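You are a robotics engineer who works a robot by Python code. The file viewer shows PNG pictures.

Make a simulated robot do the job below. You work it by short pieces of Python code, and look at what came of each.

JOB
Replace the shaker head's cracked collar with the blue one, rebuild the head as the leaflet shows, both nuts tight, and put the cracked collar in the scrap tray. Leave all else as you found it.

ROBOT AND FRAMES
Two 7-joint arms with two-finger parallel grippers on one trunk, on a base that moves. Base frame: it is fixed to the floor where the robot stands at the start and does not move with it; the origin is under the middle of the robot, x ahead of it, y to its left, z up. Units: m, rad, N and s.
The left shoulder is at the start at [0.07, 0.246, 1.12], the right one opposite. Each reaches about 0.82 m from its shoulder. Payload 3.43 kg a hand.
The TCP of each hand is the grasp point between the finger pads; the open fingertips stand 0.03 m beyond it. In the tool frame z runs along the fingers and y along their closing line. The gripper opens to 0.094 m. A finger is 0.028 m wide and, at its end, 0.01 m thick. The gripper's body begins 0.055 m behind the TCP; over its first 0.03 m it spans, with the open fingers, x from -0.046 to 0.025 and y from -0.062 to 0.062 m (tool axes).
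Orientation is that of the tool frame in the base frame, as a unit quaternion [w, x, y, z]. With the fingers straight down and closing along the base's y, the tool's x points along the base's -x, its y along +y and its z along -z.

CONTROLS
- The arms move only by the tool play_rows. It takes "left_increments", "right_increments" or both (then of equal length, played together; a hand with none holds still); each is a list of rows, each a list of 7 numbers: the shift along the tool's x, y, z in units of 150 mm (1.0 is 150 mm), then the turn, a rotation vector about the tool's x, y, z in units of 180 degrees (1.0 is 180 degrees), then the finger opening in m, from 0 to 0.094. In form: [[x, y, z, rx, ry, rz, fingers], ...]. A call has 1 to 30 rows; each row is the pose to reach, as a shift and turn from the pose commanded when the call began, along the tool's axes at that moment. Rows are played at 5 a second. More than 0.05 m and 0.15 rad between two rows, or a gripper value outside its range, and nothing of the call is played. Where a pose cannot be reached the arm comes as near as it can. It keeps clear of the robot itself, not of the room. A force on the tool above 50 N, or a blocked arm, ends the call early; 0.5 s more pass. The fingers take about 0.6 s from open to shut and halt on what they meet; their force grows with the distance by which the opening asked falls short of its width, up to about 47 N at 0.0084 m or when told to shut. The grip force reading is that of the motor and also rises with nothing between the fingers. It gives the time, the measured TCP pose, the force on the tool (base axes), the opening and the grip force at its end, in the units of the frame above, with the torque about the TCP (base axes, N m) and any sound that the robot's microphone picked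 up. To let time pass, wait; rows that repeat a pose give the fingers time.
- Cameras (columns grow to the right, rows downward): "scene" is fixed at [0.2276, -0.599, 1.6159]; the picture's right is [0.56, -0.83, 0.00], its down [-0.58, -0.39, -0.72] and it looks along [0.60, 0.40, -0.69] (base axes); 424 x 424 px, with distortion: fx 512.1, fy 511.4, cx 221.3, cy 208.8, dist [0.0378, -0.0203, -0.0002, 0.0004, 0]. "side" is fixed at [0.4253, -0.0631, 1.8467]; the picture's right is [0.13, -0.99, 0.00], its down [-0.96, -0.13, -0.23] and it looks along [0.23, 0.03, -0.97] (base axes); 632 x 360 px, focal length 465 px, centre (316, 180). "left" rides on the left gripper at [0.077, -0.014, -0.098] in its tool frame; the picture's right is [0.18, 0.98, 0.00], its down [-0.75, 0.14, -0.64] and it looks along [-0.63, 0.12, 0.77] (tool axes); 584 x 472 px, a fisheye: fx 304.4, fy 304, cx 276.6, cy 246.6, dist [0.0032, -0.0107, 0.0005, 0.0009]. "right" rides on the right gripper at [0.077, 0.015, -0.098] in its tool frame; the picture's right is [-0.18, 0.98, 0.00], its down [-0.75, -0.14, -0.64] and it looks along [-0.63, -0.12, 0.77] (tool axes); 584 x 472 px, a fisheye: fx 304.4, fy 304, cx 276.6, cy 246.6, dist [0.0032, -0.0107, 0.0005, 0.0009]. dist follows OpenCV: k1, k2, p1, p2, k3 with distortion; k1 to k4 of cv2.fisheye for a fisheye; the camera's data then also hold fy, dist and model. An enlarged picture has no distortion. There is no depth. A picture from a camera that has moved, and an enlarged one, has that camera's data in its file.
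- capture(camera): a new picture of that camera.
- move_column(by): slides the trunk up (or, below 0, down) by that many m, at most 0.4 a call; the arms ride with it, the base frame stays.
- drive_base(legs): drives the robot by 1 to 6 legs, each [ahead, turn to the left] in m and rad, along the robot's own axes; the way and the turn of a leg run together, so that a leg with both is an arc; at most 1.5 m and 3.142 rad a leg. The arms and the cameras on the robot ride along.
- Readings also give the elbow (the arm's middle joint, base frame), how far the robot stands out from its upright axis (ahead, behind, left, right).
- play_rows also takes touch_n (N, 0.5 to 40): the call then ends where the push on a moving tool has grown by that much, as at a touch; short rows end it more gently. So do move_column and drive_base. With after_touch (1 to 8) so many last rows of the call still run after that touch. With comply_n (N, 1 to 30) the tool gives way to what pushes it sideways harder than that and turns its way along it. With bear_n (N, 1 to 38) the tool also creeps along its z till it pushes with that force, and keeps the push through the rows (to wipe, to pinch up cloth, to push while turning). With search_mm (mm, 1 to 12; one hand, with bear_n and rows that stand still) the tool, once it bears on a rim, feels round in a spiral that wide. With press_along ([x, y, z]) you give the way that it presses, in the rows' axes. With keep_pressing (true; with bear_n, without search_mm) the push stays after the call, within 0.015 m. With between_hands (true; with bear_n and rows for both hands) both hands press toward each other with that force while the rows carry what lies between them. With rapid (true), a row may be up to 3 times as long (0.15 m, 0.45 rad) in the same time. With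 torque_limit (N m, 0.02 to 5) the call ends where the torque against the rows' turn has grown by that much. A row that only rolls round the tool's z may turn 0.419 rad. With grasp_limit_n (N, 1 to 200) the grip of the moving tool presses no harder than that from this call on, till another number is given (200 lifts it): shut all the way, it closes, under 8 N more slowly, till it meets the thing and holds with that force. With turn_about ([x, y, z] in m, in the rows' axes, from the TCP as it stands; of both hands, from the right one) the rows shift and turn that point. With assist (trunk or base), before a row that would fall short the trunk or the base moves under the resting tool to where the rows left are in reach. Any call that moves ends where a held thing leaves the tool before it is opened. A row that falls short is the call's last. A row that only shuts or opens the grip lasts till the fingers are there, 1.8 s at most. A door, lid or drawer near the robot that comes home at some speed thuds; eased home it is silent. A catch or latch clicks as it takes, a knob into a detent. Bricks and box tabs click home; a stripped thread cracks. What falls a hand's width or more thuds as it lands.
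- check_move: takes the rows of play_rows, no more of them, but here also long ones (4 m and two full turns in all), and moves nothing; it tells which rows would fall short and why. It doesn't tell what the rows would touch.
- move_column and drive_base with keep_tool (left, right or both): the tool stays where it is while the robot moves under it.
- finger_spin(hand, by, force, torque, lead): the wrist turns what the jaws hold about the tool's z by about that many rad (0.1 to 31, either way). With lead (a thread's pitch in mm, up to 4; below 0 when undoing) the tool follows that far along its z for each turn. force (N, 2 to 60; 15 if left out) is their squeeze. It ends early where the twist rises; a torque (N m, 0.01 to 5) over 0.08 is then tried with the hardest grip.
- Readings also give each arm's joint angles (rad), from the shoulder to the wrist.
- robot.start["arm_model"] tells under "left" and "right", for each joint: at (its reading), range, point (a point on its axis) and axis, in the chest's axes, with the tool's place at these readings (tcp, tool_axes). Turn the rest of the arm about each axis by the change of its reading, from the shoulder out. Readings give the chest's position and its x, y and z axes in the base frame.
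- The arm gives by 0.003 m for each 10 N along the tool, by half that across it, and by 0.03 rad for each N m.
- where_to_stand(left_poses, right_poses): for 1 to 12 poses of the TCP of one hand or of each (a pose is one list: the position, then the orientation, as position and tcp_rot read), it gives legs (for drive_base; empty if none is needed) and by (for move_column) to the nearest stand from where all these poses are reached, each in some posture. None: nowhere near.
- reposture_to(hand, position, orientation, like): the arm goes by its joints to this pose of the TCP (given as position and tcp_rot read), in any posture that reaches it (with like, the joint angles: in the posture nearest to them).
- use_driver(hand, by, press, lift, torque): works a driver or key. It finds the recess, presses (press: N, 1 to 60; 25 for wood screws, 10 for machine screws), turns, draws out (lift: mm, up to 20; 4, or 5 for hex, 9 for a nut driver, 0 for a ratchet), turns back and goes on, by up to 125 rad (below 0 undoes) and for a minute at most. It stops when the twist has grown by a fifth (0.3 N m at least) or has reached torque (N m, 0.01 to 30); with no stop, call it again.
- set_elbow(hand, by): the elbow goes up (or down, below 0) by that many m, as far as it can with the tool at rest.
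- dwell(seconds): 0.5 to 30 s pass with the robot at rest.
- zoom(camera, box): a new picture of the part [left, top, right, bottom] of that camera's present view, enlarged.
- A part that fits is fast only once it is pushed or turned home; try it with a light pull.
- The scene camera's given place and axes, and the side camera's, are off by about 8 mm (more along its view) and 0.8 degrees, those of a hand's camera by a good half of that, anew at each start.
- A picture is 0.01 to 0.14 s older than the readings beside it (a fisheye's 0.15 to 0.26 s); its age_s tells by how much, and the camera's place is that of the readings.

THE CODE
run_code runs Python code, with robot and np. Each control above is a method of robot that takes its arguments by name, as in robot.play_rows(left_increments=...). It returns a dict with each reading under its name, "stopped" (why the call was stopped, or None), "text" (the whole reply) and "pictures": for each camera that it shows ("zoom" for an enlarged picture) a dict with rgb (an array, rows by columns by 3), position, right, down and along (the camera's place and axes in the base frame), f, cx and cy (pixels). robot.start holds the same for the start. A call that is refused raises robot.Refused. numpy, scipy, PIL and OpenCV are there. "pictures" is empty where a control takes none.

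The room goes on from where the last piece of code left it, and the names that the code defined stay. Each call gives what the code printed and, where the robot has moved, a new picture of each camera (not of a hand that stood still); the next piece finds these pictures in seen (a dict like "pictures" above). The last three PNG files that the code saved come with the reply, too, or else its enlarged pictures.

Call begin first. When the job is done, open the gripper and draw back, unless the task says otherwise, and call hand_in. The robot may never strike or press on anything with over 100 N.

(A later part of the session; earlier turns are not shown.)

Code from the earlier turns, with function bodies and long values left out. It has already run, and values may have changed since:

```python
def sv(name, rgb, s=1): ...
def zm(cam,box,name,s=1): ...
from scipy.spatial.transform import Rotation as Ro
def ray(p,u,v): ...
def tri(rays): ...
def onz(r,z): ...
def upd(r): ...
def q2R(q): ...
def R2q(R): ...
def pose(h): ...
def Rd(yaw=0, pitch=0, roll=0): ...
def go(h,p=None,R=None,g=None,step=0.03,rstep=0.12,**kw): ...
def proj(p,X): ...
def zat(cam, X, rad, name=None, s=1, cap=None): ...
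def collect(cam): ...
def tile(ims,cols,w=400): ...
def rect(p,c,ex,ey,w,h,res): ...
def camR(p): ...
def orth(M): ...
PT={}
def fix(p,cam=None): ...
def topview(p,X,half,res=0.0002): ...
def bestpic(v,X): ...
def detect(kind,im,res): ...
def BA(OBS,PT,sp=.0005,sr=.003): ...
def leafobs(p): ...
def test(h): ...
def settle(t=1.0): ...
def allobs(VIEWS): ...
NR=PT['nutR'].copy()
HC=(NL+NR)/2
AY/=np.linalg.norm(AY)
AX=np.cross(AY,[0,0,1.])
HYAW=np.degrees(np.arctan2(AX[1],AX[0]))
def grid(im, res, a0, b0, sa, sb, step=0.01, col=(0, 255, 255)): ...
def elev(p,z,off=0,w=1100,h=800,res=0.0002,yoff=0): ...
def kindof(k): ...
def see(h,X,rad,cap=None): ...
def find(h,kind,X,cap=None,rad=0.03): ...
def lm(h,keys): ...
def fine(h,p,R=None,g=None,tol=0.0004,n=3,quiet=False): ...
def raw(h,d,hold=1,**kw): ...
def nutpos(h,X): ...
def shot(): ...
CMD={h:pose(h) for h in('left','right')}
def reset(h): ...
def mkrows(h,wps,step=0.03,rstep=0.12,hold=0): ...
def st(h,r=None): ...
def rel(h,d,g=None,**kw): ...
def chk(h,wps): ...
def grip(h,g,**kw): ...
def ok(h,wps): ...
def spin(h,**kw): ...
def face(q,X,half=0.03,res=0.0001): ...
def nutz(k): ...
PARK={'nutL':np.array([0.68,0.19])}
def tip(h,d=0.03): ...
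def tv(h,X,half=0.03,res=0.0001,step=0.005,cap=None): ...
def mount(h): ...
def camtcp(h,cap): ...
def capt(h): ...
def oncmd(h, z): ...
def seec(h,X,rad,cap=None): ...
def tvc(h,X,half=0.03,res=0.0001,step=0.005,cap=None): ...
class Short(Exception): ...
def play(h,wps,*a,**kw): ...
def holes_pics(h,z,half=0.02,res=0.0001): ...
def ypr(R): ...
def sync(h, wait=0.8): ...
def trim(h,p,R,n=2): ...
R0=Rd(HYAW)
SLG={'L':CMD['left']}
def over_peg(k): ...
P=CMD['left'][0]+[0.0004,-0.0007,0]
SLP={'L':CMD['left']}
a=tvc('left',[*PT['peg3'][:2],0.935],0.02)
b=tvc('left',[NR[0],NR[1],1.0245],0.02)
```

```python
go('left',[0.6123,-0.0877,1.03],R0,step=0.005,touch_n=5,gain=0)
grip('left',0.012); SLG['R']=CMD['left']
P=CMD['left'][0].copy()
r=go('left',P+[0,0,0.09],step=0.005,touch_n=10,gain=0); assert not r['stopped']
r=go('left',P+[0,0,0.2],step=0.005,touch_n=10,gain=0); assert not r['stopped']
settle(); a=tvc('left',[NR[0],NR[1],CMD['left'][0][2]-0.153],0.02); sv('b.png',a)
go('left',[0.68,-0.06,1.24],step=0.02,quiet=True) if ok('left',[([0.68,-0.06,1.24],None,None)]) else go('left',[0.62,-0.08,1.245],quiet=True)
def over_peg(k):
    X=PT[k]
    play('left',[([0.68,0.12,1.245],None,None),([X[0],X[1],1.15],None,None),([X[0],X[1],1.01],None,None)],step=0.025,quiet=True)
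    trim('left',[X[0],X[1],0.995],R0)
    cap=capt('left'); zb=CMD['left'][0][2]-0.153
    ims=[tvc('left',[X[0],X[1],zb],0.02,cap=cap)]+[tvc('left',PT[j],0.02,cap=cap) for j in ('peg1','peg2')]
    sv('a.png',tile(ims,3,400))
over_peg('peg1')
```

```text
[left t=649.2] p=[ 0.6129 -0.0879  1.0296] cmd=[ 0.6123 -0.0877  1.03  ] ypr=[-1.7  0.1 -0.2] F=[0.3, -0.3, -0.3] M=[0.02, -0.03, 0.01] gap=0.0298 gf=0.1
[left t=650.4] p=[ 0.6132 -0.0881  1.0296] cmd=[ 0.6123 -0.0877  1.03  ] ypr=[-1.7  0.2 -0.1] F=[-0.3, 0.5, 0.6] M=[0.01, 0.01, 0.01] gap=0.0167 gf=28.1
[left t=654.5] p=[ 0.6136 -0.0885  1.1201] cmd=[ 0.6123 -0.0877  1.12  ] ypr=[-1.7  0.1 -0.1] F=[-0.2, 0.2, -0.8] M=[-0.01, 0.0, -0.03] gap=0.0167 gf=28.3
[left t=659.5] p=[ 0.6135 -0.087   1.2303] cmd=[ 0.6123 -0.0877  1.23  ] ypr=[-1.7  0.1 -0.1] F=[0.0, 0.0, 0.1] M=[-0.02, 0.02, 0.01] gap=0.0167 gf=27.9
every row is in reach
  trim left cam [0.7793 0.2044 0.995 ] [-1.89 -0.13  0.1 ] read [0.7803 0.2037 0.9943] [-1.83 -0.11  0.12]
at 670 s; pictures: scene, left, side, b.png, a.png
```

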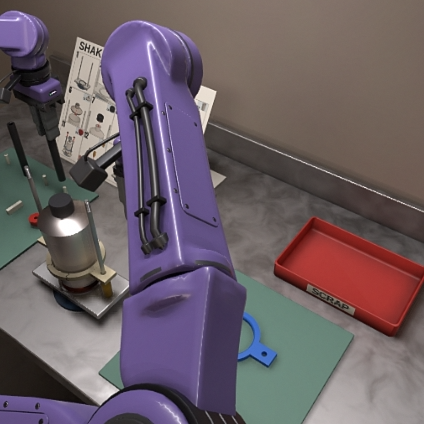

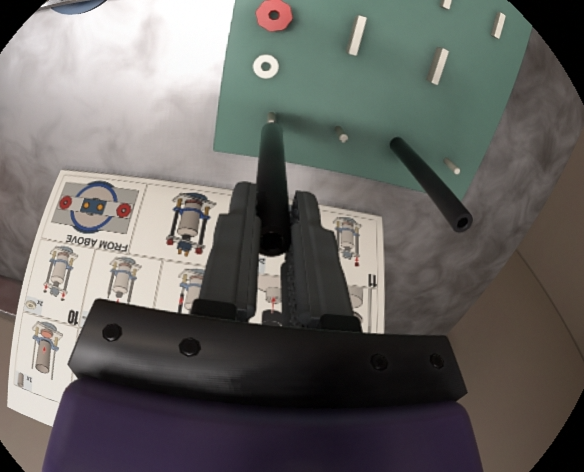

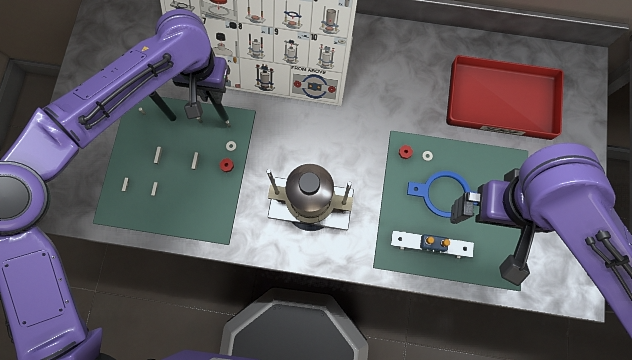

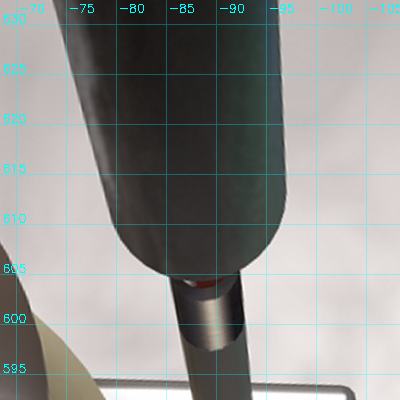

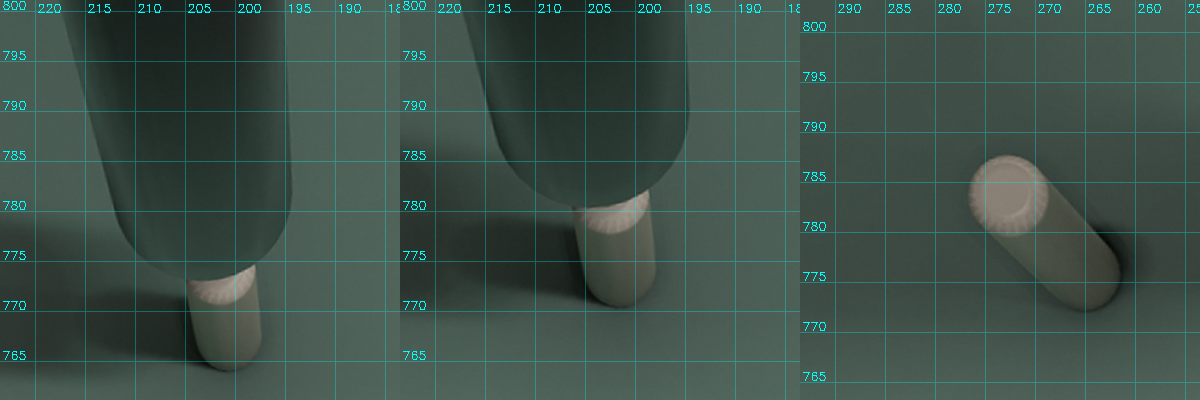

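```python
P=CMD['left'][0]+[-0.0003,-0.0006,0]
go('left',[P[0],P[1],0.976],step=0.005,gain=0,quiet=True)
r=go('left',[P[0],P[1],0.934],step=0.0015,touch_n=4); settle(0.6); st('left')
assert r['stopped'] and CMD['left'][0][2]<0.944
SLP['R']=CMD['left']
grip('left',0.032,quiet=True); rel('left',[0,0,0.06],step=0.012,quiet=True)
play('left',[([0.74,0.19,1.13],None,None),([HC[0],HC[1],1.13],R0,0.056)],quiet=True)
trim('left',[HC[0],HC[1],1.09],R0,1)
sv('a.png',tvc('left',[HC[0],HC[1],1.018],0.06,0.00015))
q=see('scene',[HC[0],HC[1],1.0],0.06); sv('b.png',face(q,[HC[0],HC[1],1.0],0.06,0.00015))
```

```text
[left t=677.7] p=[0.7807 0.2028 0.9426] cmd=[0.7807 0.2028 0.9426] ypr=[-1.8 -0.1  0.1] F=[0.5, 0.6, 0.5] M=[0.03, -0.02, -0.01] gap=0.0167 gf=28.4 STOP=stopped in row 26 (left hand): the force on the tool changed by as much as was asked; the commanded pose now lies on the row's line, as far along as the tool got
   > stopped in row 26 (left hand): the force on the tool changed by as much as was asked; the commanded pose now lies on the row's line, as far along as the tool got
[left t=678.3] p=[0.7806 0.2028 0.9426] cmd=[0.7807 0.2028 0.9426] ypr=[-1.8 -0.1  0.1] F=[0.8, 0.0, 0.7] M=[0.02, 0.01, 0.02] gap=0.0167 gf=28.0
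  trim left cam [ 0.6161 -0.0163  1.0901] [-1.23 -0.16  0.03] read [ 0.6153 -0.0174  1.0903] [-1.37 -0.12 -0.11]
at 687 s; pictures: scene, left, side, a.png, b.png
```

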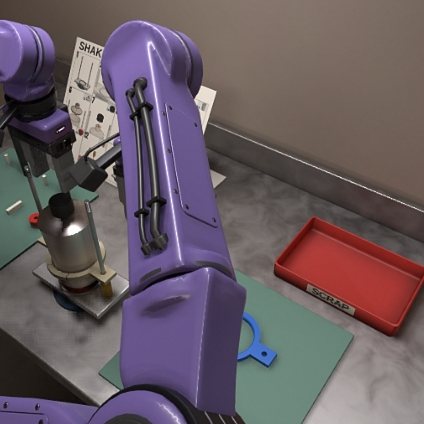

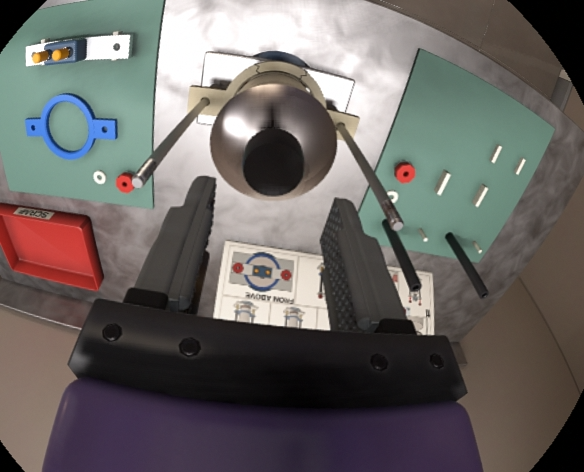

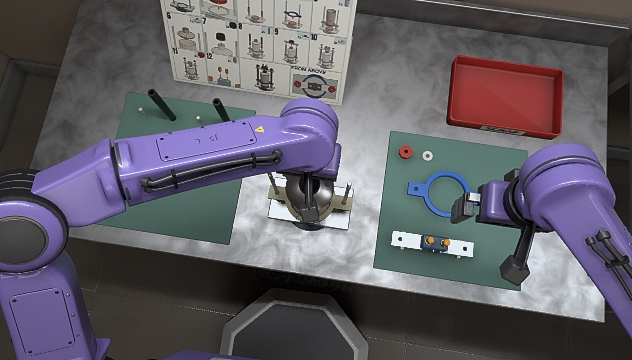

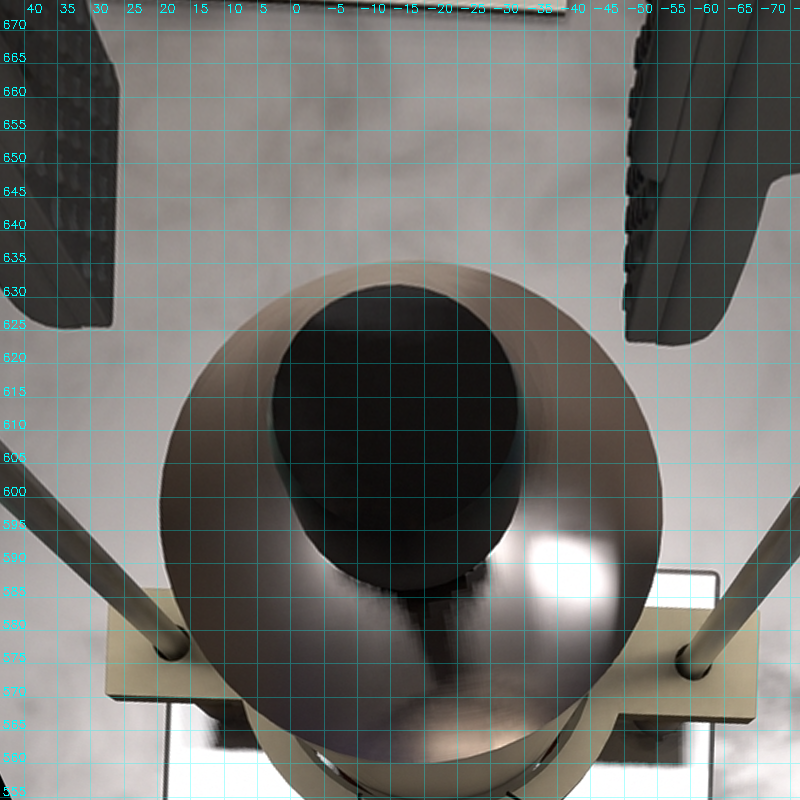

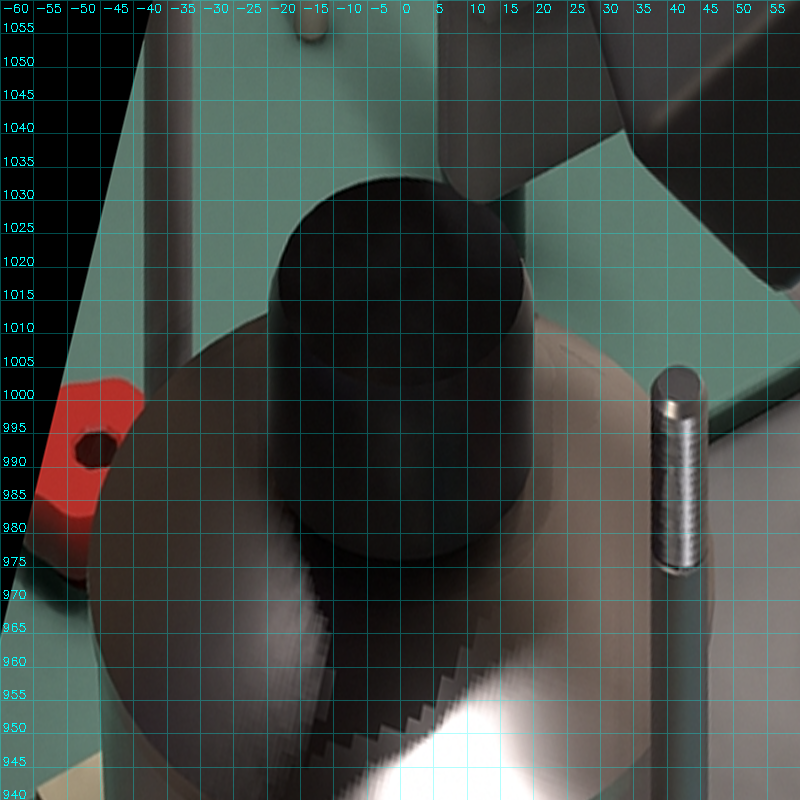

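```python
go('left',[0.6138,-0.0159,1.03],R0,step=0.006,touch_n=5,gain=0)
grip('left',0.035); CAPG=CMD['left']; settle()
a=see('left',[HC[0],HC[1],1.0],0.06)['rgb']
P=CMD['left'][0].copy()
r=go('left',P+[0,0,0.01],step=0.001,touch_n=8,gain=0); settle(); st('left')
q=see('scene',[HC[0],HC[1],1.0],0.06); sv('b.png',face(q,[HC[0],HC[1],1.0],0.06,0.00015))
b=see('left',[HC[0],HC[1],1.0],0.06)['rgb']; sv('a.png',np.hstack([a,b]))
```

```text
[left t=689.9] p=[ 0.6149 -0.016   1.0303] cmd=[ 0.6138 -0.0159  1.03  ] ypr=[-1.4 -0.1  0. ] F=[-0.5, 0.4, 0.4] M=[0.0, 0.01, -0.01] gap=0.0562 gf=0.1
[left t=691.1] p=[ 0.6147 -0.0159  1.0299] cmd=[ 0.6138 -0.0159  1.03  ] ypr=[-1.4 -0.1  0. ] F=[-0.8, 0.2, -0.4] M=[-0.01, 0.01, 0.01] gap=0.0393 gf=23.1
[left t=694.6] p=[ 0.6135 -0.015   1.0407] cmd=[ 0.6138 -0.0159  1.04  ] ypr=[-1.4 -0.1  0. ] F=[0.4, -0.2, 0.9] M=[0.02, 0.0, -0.02] gap=0.0393 gf=23.4
[left t=695.6] p=[ 0.6135 -0.0152  1.0408] cmd=[ 0.6138 -0.0159  1.04  ] ypr=[-1.4 -0.1  0. ] F=[-0.2, -0.2, 0.7] M=[-0.04, 0.02, -0.01] gap=0.0393 gf=23.7
at 696 s; pictures: scene, left, side, b.png, a.png
```

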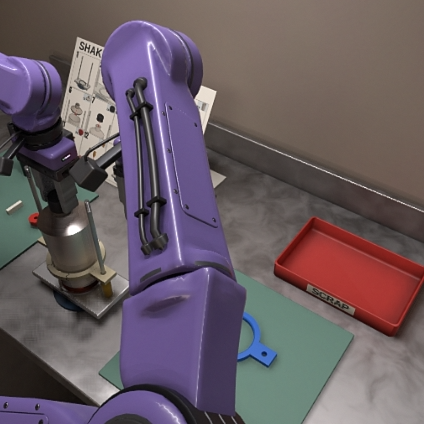

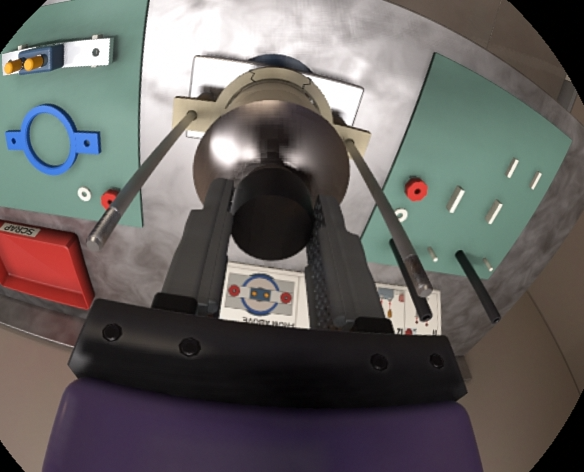

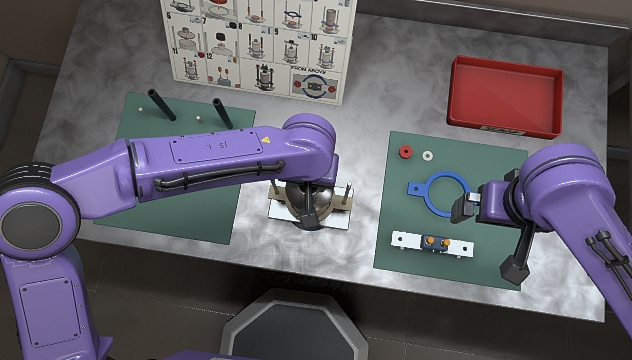

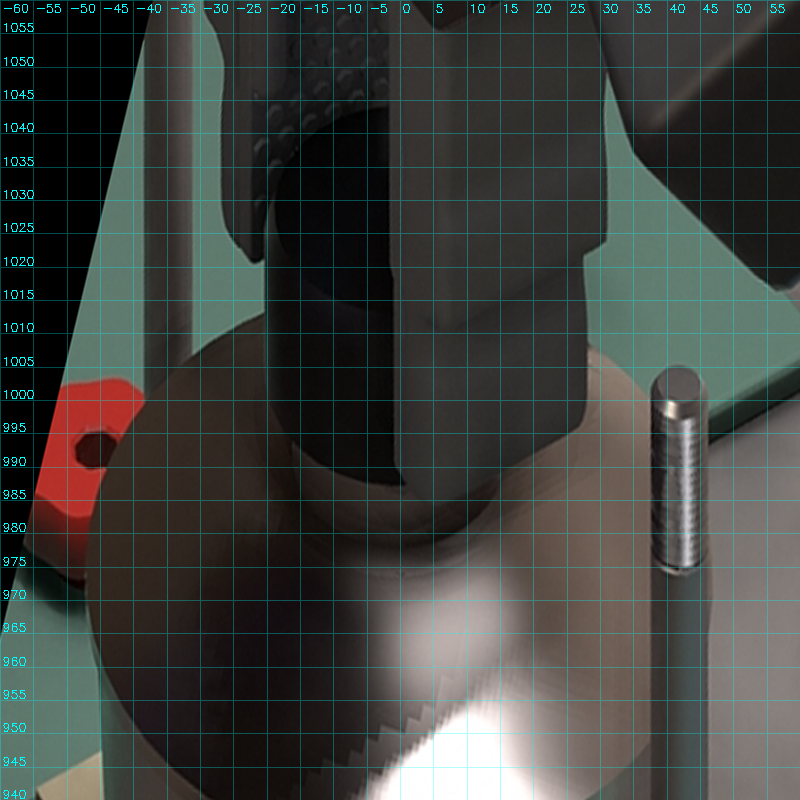

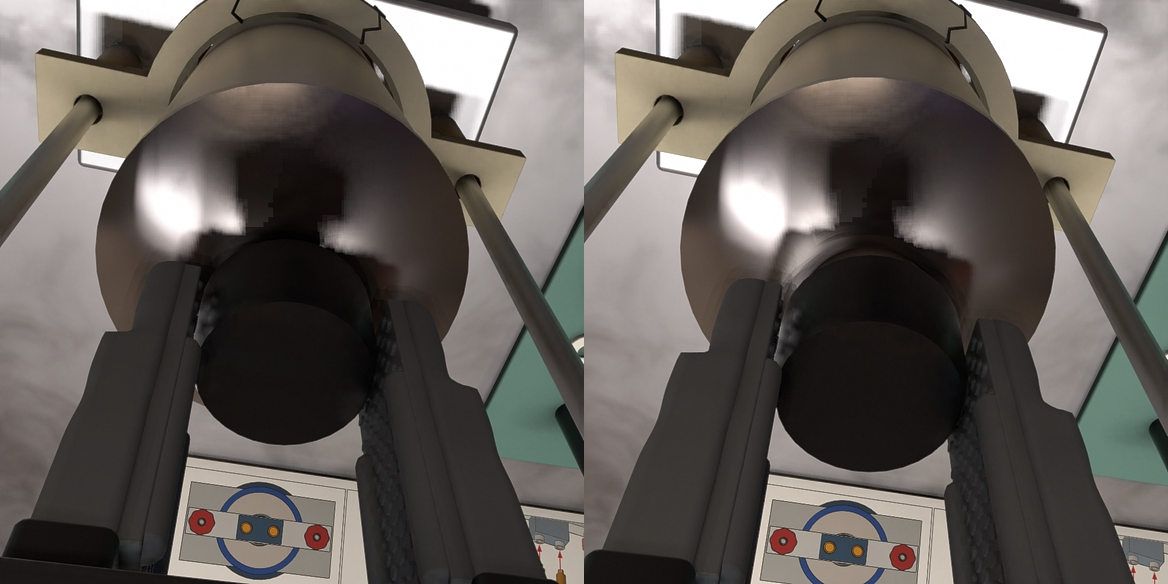

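```python
r=go('left',P+[0,0,0.035],step=0.003,touch_n=8,gain=0); assert not r['stopped']
settle(); a=tvc('left',[HC[0],HC[1],CMD['left'][0][2]-0.012],0.03)
PARK['cap']=np.array([0.675,0.435])
play('left',[([HC[0],HC[1],1.13],None,None),([0.62,0.38,1.13],None,None),([*PARK['cap'],1.0],None,None),([*PARK['cap'],0.85],None,None)],quiet=True,step=0.032)
go('left',[*PARK['cap'],0.836],step=0.01,quiet=True)
r=go('left',[*PARK['cap'],0.815],step=0.001,touch_n=3); assert r['stopped']; CAPP=CMD['left']
grip('left',0.056,quiet=True); rel('left',[0,0,0.05],step=0.012,quiet=True); settle()
b=tvc('left',[*PARK['cap'],CAPP[0][2]-0.012],0.03)
play('left',[([0.64,0.40,1.13],None,None),([HC[0],HC[1],1.13],R0,0.05)],quiet=True)
trim('left',[HC[0],HC[1],1.09],R0,1)
sv('a.png',np.hstack([a,b,tvc('left',[HC[0],HC[1],1.014],0.03)]))
q=see('scene',[HC[0],HC[1],1.0],0.06); sv('b.png',face(q,[HC[0],HC[1],1.0],0.06,0.00015))
```

```text
[left t=698.1] p=[ 0.6146 -0.0145  1.0672] cmd=[ 0.6138 -0.0159  1.065 ] ypr=[-1.4  0.   0. ] F=[0.6, 0.6, -0.5] M=[-0.02, 0.0, 0.01] gap=0.0393 gf=23.1
[left t=709.5] p=[0.6744 0.4364 0.8239] cmd=[0.6744 0.4364 0.8239] ypr=[-1.4 -0.1  0. ] F=[-0.2, 0.1, -0.2] M=[-0.03, 0.04, -0.04] gap=0.0393 gf=23.1 STOP=stopped in row 16 (left hand): the force on the tool changed by as much as was asked; the commanded pose now lies on the row's line, as far along as the tool got
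   > stopped in row 16 (left hand): the force on the tool changed by as much as was asked; the commanded pose now lies on the row's line, as far along as the tool got
  trim left cam [ 0.6145 -0.0167  1.0918] [-1.63 -0.01 -0.09] read [ 0.6155 -0.017   1.0916] [-1.6  -0.12 -0.11]
at 721 s; pictures: scene, left, side, a.png, b.png
```

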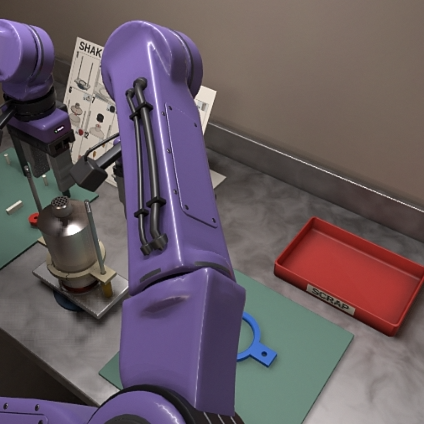

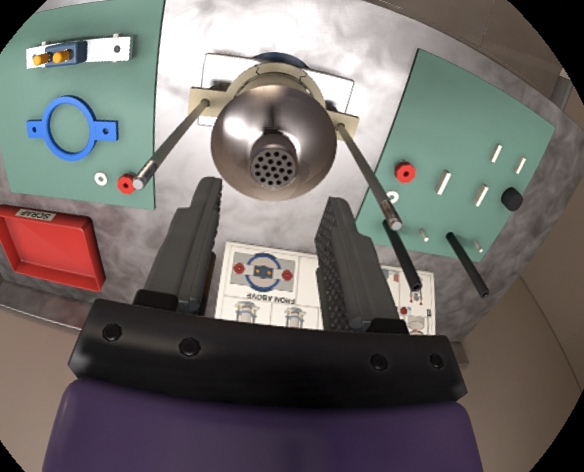

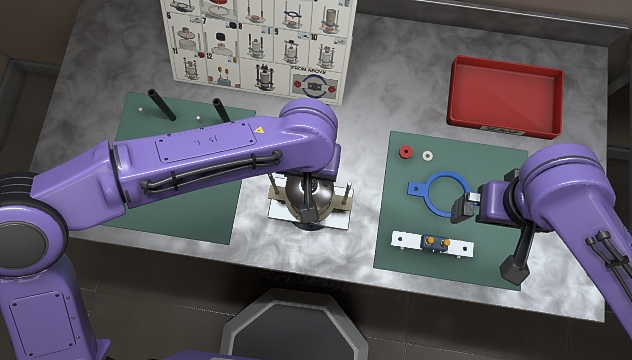

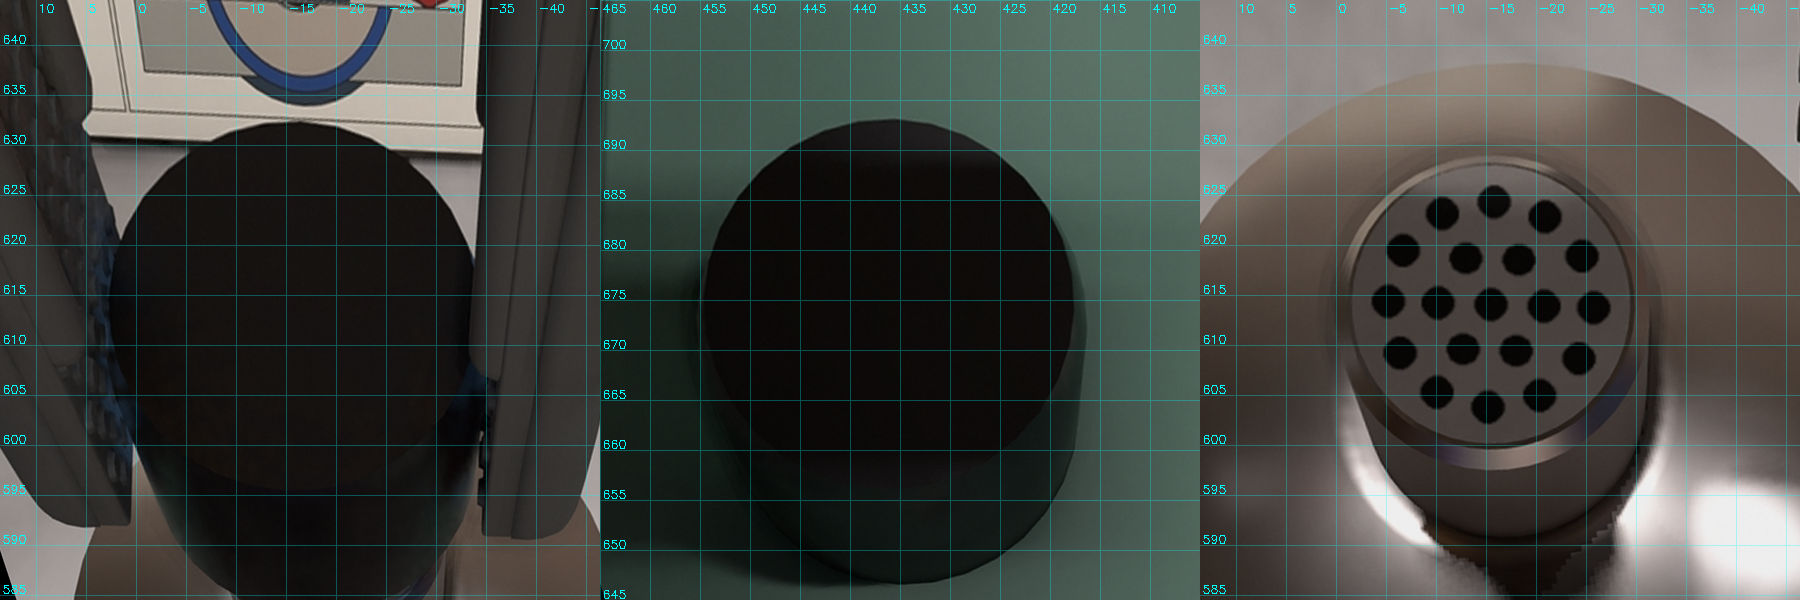

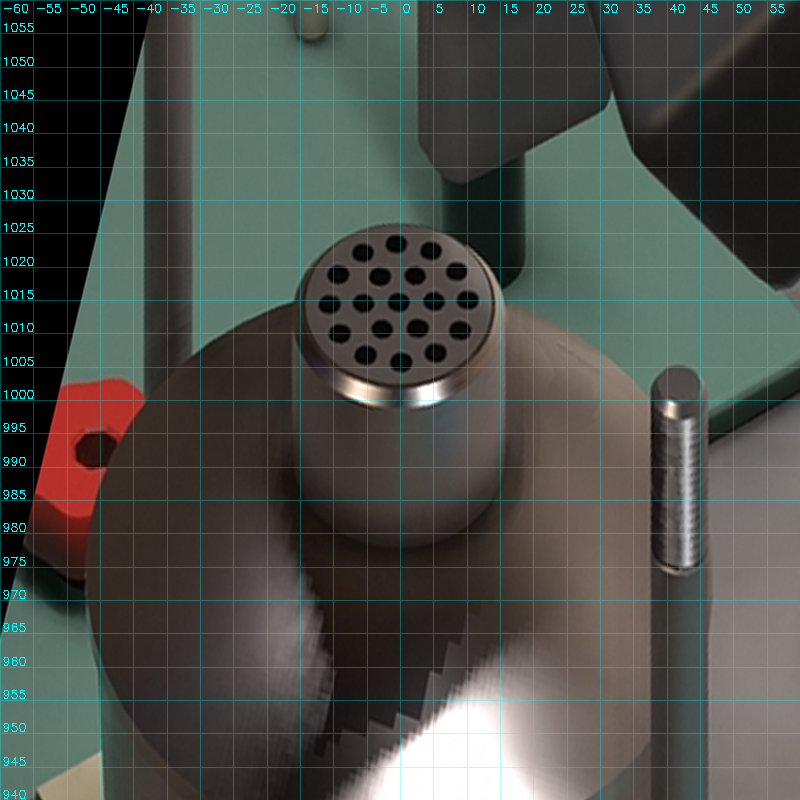

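```python
PARK['cap']=np.array([0.6745,0.436])
go('left',[0.6141,-0.0156,1.027],R0,step=0.006,touch_n=5,gain=0)
grip('left',0.025); LIDG=CMD['left']
P=CMD['left'][0].copy()
r=go('left',P+[0,0,0.012],step=0.001,touch_n=10,gain=0); settle(); st('left')
q=see('scene',[HC[0],HC[1],0.98],0.07); a=face(q,[HC[0],HC[1],0.98],0.06,0.00015)
if not r['stopped']:
    r=go('left',P+[0,0,0.04],step=0.003,touch_n=10,gain=0); settle(); st('left')
q=see('scene',[HC[0],HC[1],0.98],0.07); sv('b.png',np.hstack([a,face(q,[HC[0],HC[1],0.98],0.06,0.00015)]))
```

```text
[left t=724.0] p=[ 0.6148 -0.0173  1.0283] cmd=[ 0.6141 -0.0156  1.027 ] ypr=[-1.6 -0.1 -0.1] F=[0.1, -0.4, -0.3] M=[0.01, -0.01, -0.01] gap=0.0499 gf=0.0
[left t=725.1] p=[ 0.6145 -0.0173  1.0282] cmd=[ 0.6141 -0.0156  1.027 ] ypr=[-1.7 -0.  -0.3] F=[-0.5, 0.7, 0.3] M=[-0.07, 0.03, -0.01] gap=0.0309 gf=28.4
[left t=727.9] p=[ 0.6147 -0.0161  1.0397] cmd=[ 0.6141 -0.0156  1.039 ] ypr=[-1.7 -0.  -0.2] F=[0.4, 0.0, -0.9] M=[-0.01, -0.01, 0.02] gap=0.0309 gf=28.2
[left t=728.9] p=[ 0.6149 -0.0159  1.0398] cmd=[ 0.6141 -0.0156  1.039 ] ypr=[-1.7 -0.  -0.2] F=[-0.6, -1.1, -0.6] M=[0.01, -0.01, 0.0] gap=0.0309 gf=27.9
[left t=731.3] p=[ 0.6164 -0.0167  1.0678] cmd=[ 0.6141 -0.0156  1.067 ] ypr=[-1.7 -0.  -0.2] F=[0.2, -0.5, -0.8] M=[0.02, 0.0, -0.03] gap=0.0309 gf=28.2
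[left t=732.3] p=[ 0.6164 -0.0167  1.0677] cmd=[ 0.6141 -0.0156  1.067 ] ypr=[-1.7 -0.  -0.2] F=[-0.7, 0.0, -0.8] M=[0.01, 0.03, -0.03] gap=0.0309 gf=27.9
at 732 s; pictures: scene, left, side, b.png
```

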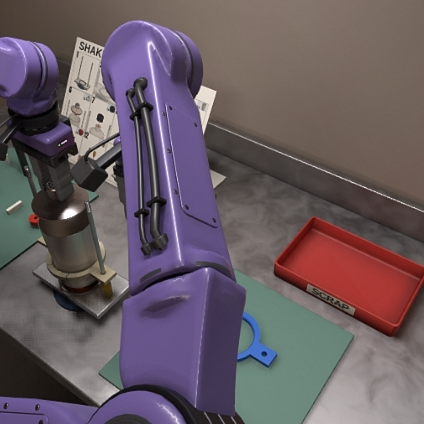

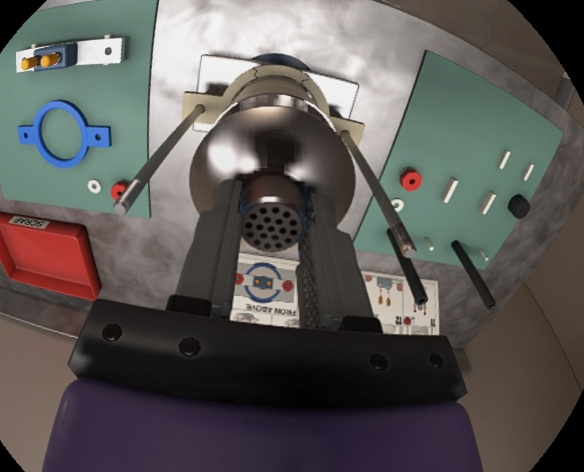

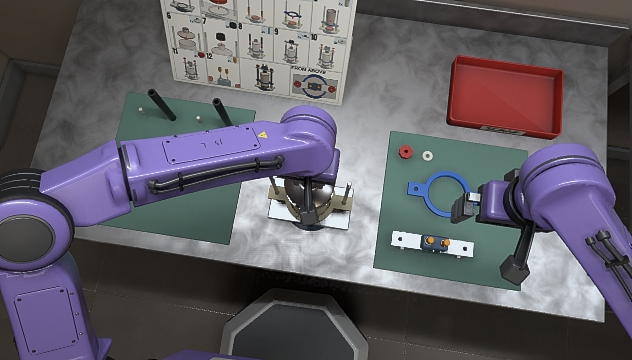

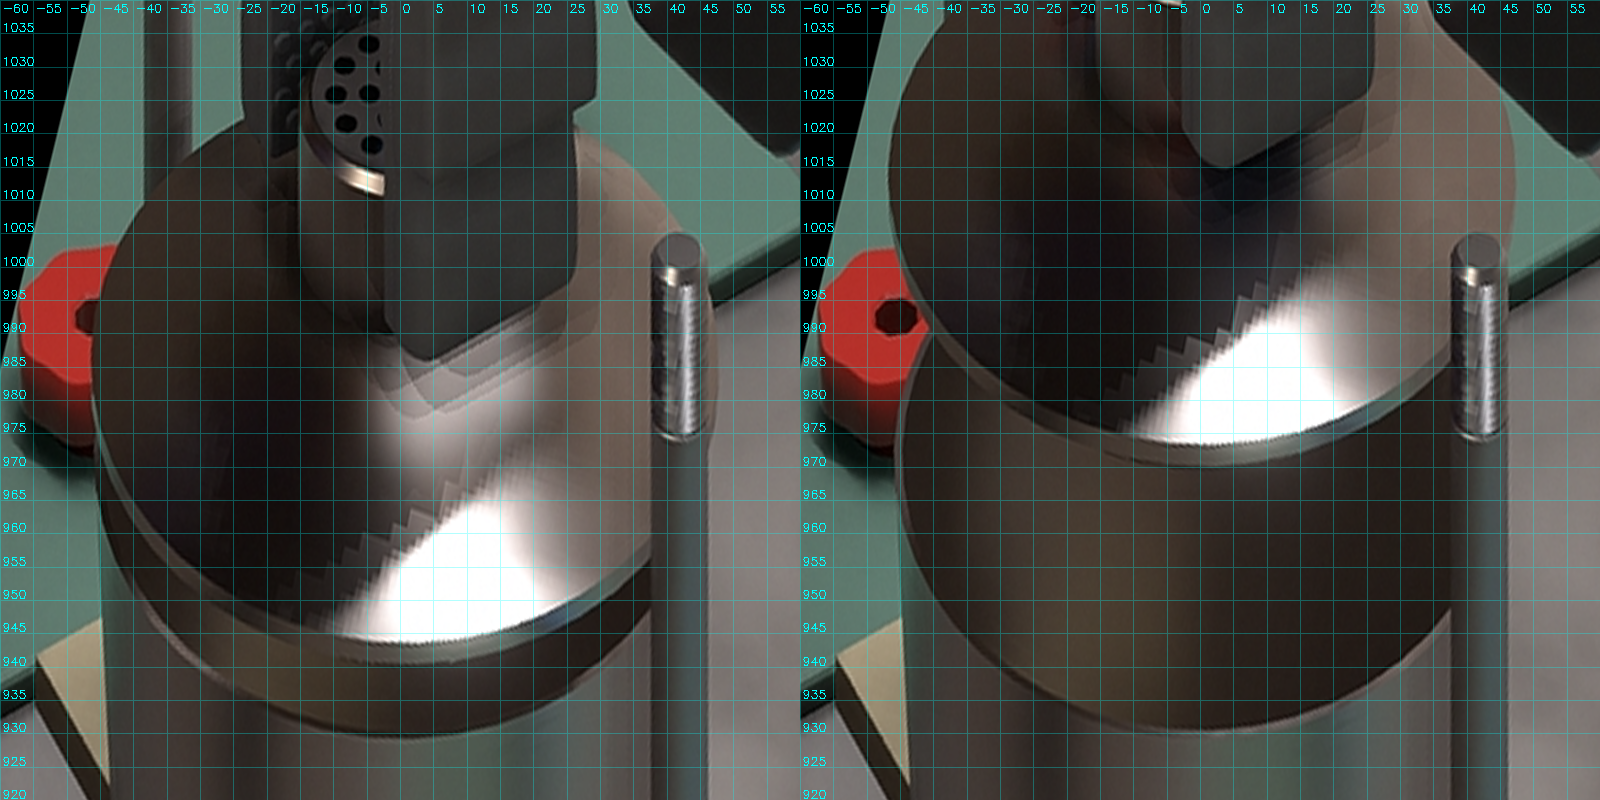

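```python
PARK['lid']=np.array([0.557,0.288])
go('left',[HC[0],HC[1],1.16],step=0.015,quiet=True); settle()
q=see('right',[HC[0],HC[1],1.11],0.07); sv('c.png',face(q,[HC[0],HC[1],1.11],0.06,0.00015))
play('left',[([*PARK['lid'],1.16],None,None),([*PARK['lid'],0.89],None,None)],quiet=True,step=0.026)
go('left',[*PARK['lid'],0.868],step=0.01,quiet=True)
r=go('left',[*PARK['lid'],0.84],step=0.001,touch_n=3); assert r['stopped']; LIDP=CMD['left']
grip('left',0.05,quiet=True); rel('left',[0,0,0.05],step=0.012,quiet=True); settle()
sv('b.png',tvc('left',[*PARK['lid'],LIDP[0][2]-0.0125],0.06,0.00015))
play('left',[([0.57,0.28,1.13],None,None),([HC[0]+0.04,HC[1],1.13],R0,0.094)],quiet=True); settle()
sv('a.png',tvc('left',[HC[0],HC[1],0.969],0.08,0.0002))
```

```text
[left t=746.3] p=[0.5579 0.2881 0.8508] cmd=[0.5579 0.2881 0.8508] ypr=[-1.7 -0.  -0.3] F=[-0.6, -0.5, -0.2] M=[-0.01, 0.01, -0.02] gap=0.0309 gf=28.4 STOP=stopped in row 21 (left hand): the force on the tool changed by as much as was asked; the commanded pose now lies on the row's line, as far along as the tool got
   > stopped in row 21 (left hand): the force on the tool changed by as much as was asked; the commanded pose now lies on the row's line, as far along as the tool got
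at 755 s; pictures: scene, left, side, c.png, b.png, a.png
```

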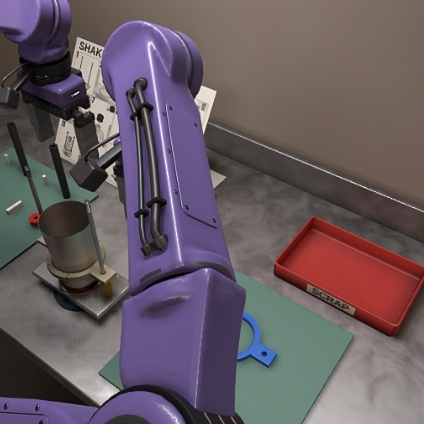

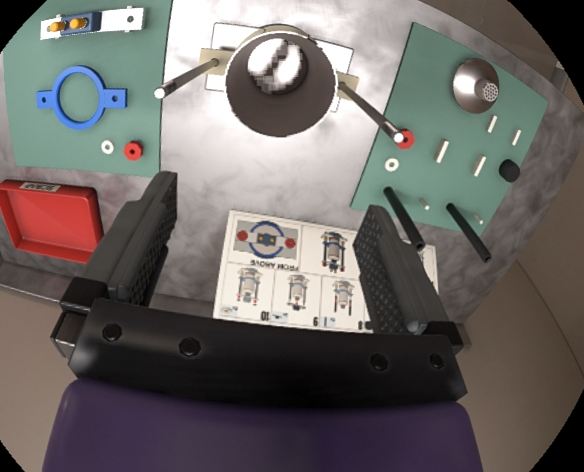

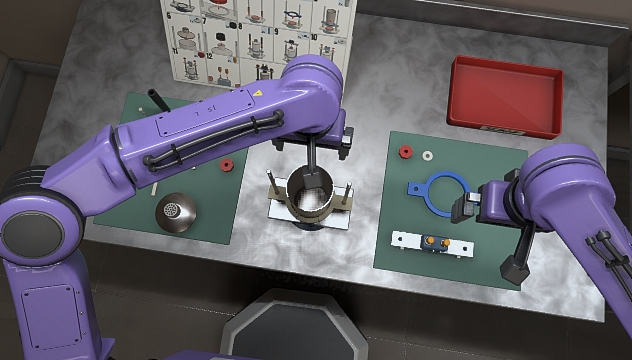

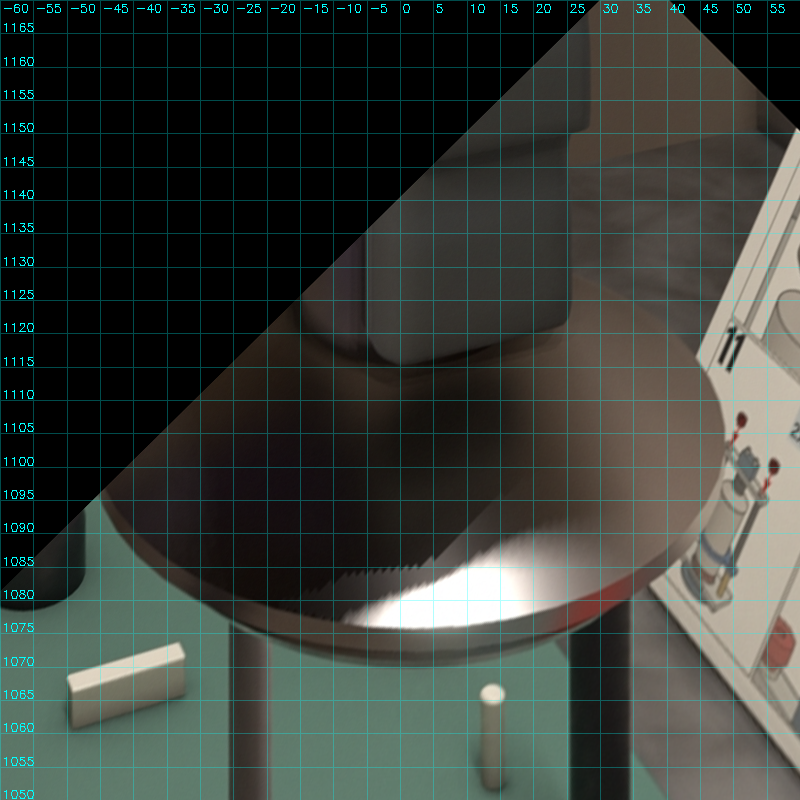

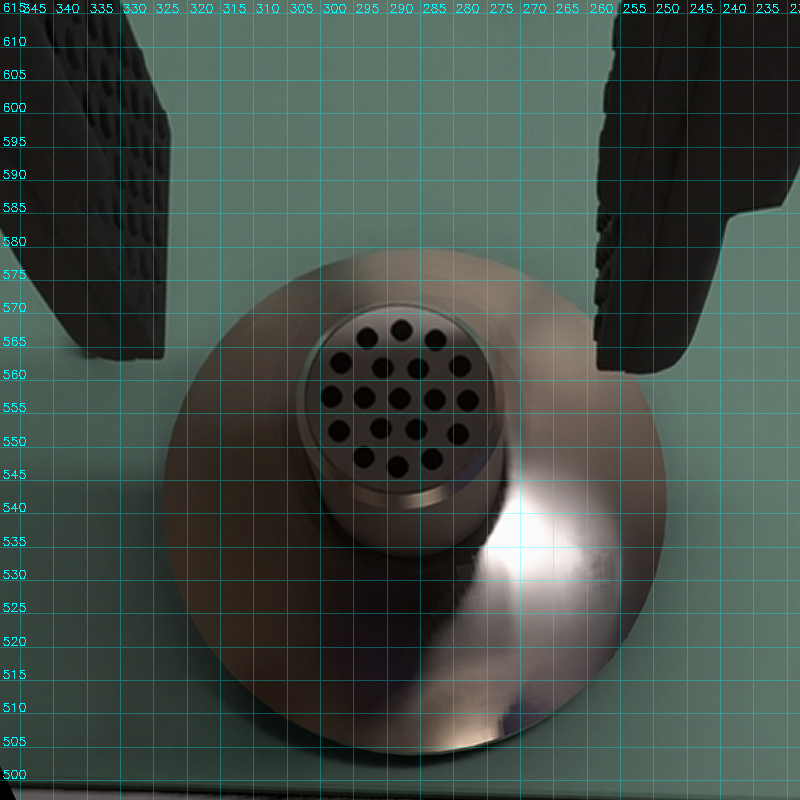

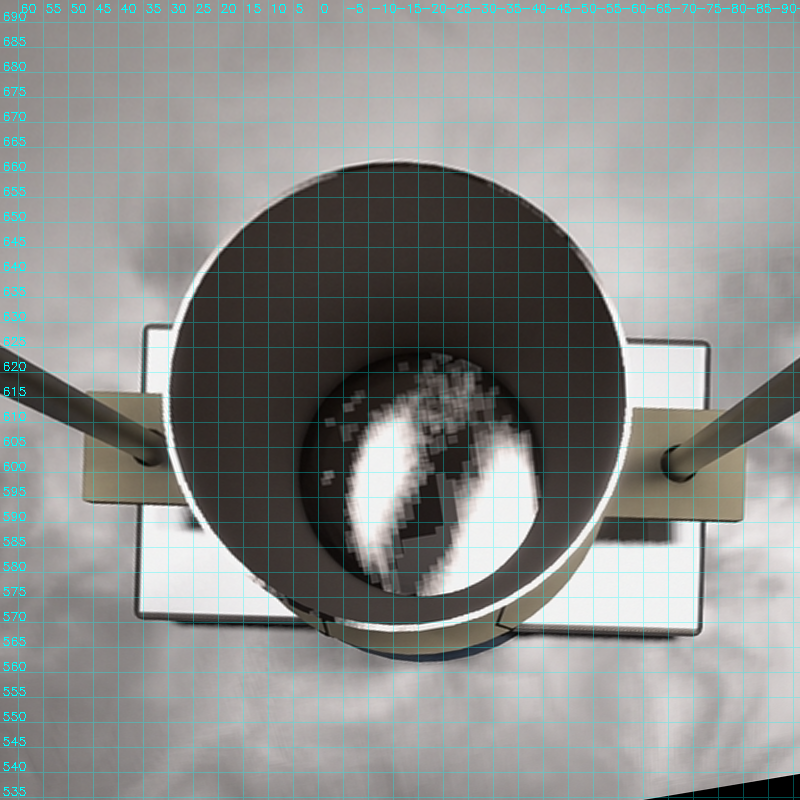

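```python
PARK['lid']=np.array([0.5572,0.2881])
RT=Ro.from_rotvec(-np.radians(2.5)*AY)*Rd(HYAW-90)
TC=np.array([0.6147,-0.0160,0]); TG0=TC-0.0451*AX+[0,0,0.975]
zt=RT.apply([0,0,1.]); print(zt)
ok('left',[(TG0-0.12*zt,RT,None),(TG0,RT,None),(TG0+[0,0,0.25],RT,None),([0.56,0.2,1.22],RT,None),([0.56,0.2,0.93],RT,None)])
go('left',TG0-0.14*zt,RT,0.03,quiet=True); trim('left',TG0-0.06*zt,RT)
sv('a.png',tvc('left',[HC[0],HC[1],0.970],0.06,0.00015))
q=see('scene',[HC[0],HC[1],1.03],0.12); sv('b.png',q['rgb'],2)
```

```text
[ 0.0436 -0.0013 -0.999 ]
every row is in reach
  trim left cam [ 0.5681 -0.0141  1.0342] [-91.94   0.09   2.42] read [ 0.5683 -0.015   1.0342] [-91.95  -0.04   2.51]
at 763 s; pictures: scene, left, side, a.png, b.png
```

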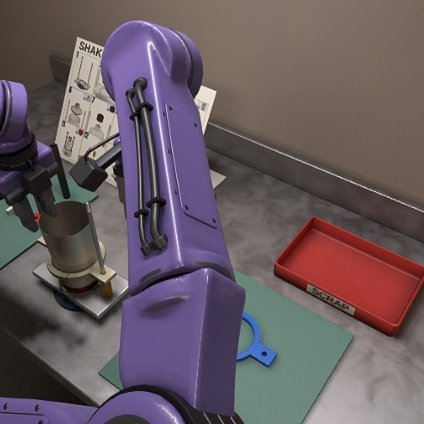

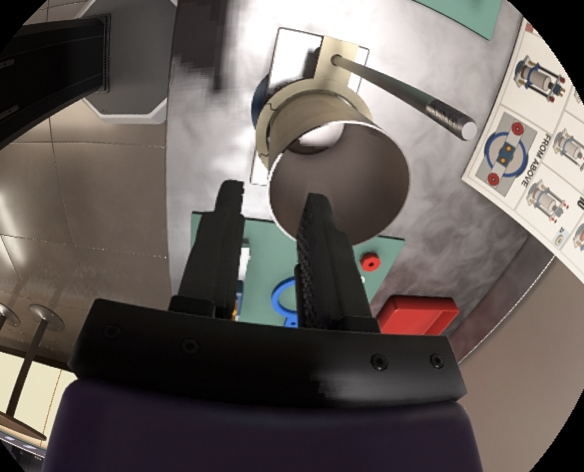

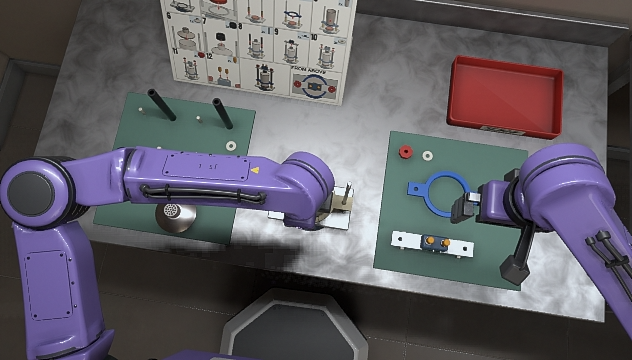

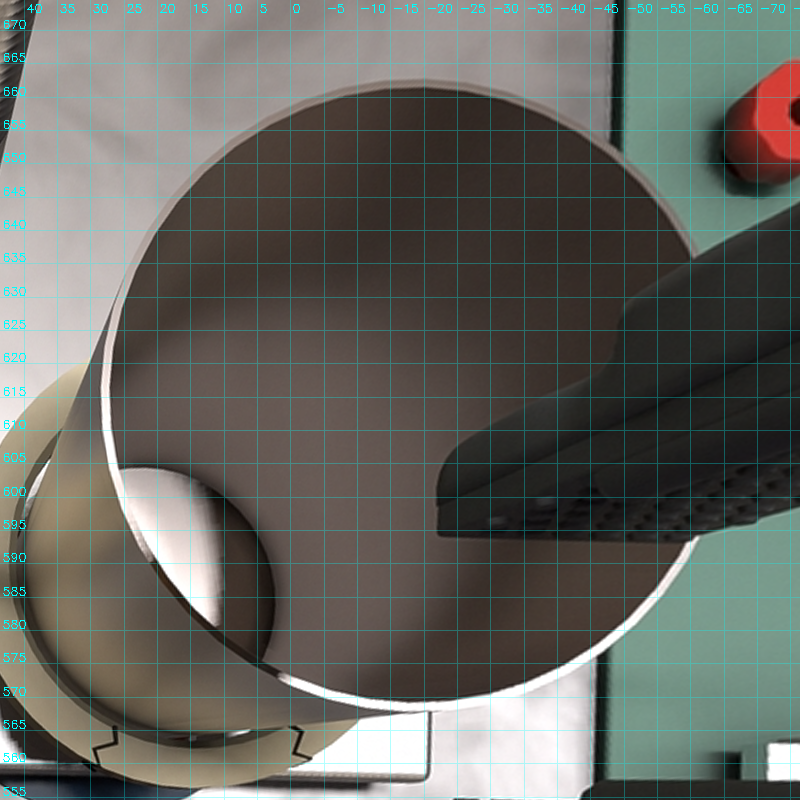

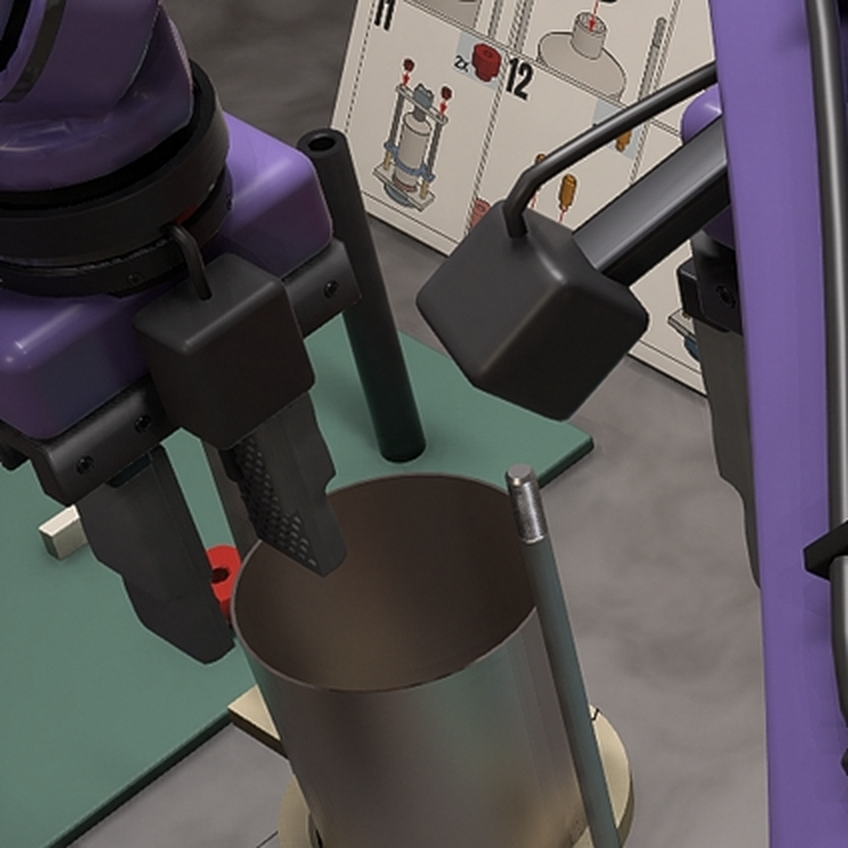

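```python
TG0=np.array([0.5690,-0.0151,0.980])
r=go('left',TG0,RT,step=0.005,touch_n=4,gain=0); assert not r['stopped']
q=see('scene',[HC[0],HC[1],0.93],0.12); a=q['rgb']
grip('left',0.012,quiet=True); play('left',[(None,None,0.007),(None,None,0.007),(None,None,0.0)],hold=3); settle(); st('left'); TING=CMD['left']
q=see('scene',[HC[0],HC[1],0.93],0.12); b=q['rgb']
r=go('left',TG0+[0,0,0.012],step=0.001,touch_n=8,gain=0); settle(); st('left')
q=see('scene',[HC[0],HC[1],0.93],0.12); sv('b.png',tile([a,b,q['rgb']],3,600))
sv('a.png',tvc('left',[HC[0],HC[1],0.9745+CMD['left'][0][2]-TG0[2]],0.06,0.00015))
```

```text
[left t=765.3] p=[ 0.57   -0.0172  0.9807] cmd=[ 0.569  -0.0151  0.98  ] ypr=[-91.6   0.3   2.5] F=[0.4, -0.6, 0.4] M=[0.02, 0.01, 0.0] gap=0.0296 gf=0.0
[left t=768.2] p=[ 0.5702 -0.017   0.9805] cmd=[ 0.569  -0.0151  0.98  ] ypr=[-91.7   0.3   2.7] F=[0.4, 0.3, 0.1] M=[-0.03, -0.09, 0.04] gap=0.0048 gf=47.0
[left t=769.2] p=[ 0.5702 -0.0171  0.9805] cmd=[ 0.569  -0.0151  0.98  ] ypr=[-91.6   0.4   2.7] F=[-0.8, 0.0, 0.3] M=[0.0, -0.01, -0.02] gap=0.0047 gf=46.9
[left t=772.1] p=[ 0.5714 -0.0151  0.9925] cmd=[ 0.569  -0.0151  0.992 ] ypr=[-91.5   0.4   2.4] F=[0.0, 0.3, -1.6] M=[0.01, 0.09, 0.0] gap=0.0047 gf=47.1
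[left t=773.1] p=[ 0.5714 -0.0151  0.9924] cmd=[ 0.569  -0.0151  0.992 ] ypr=[-91.5   0.4   2.4] F=[0.1, -0.1, -1.9] M=[0.03, 0.12, -0.01] gap=0.0047 gf=47.1
at 773 s; pictures: scene, left, side, b.png, a.png
```

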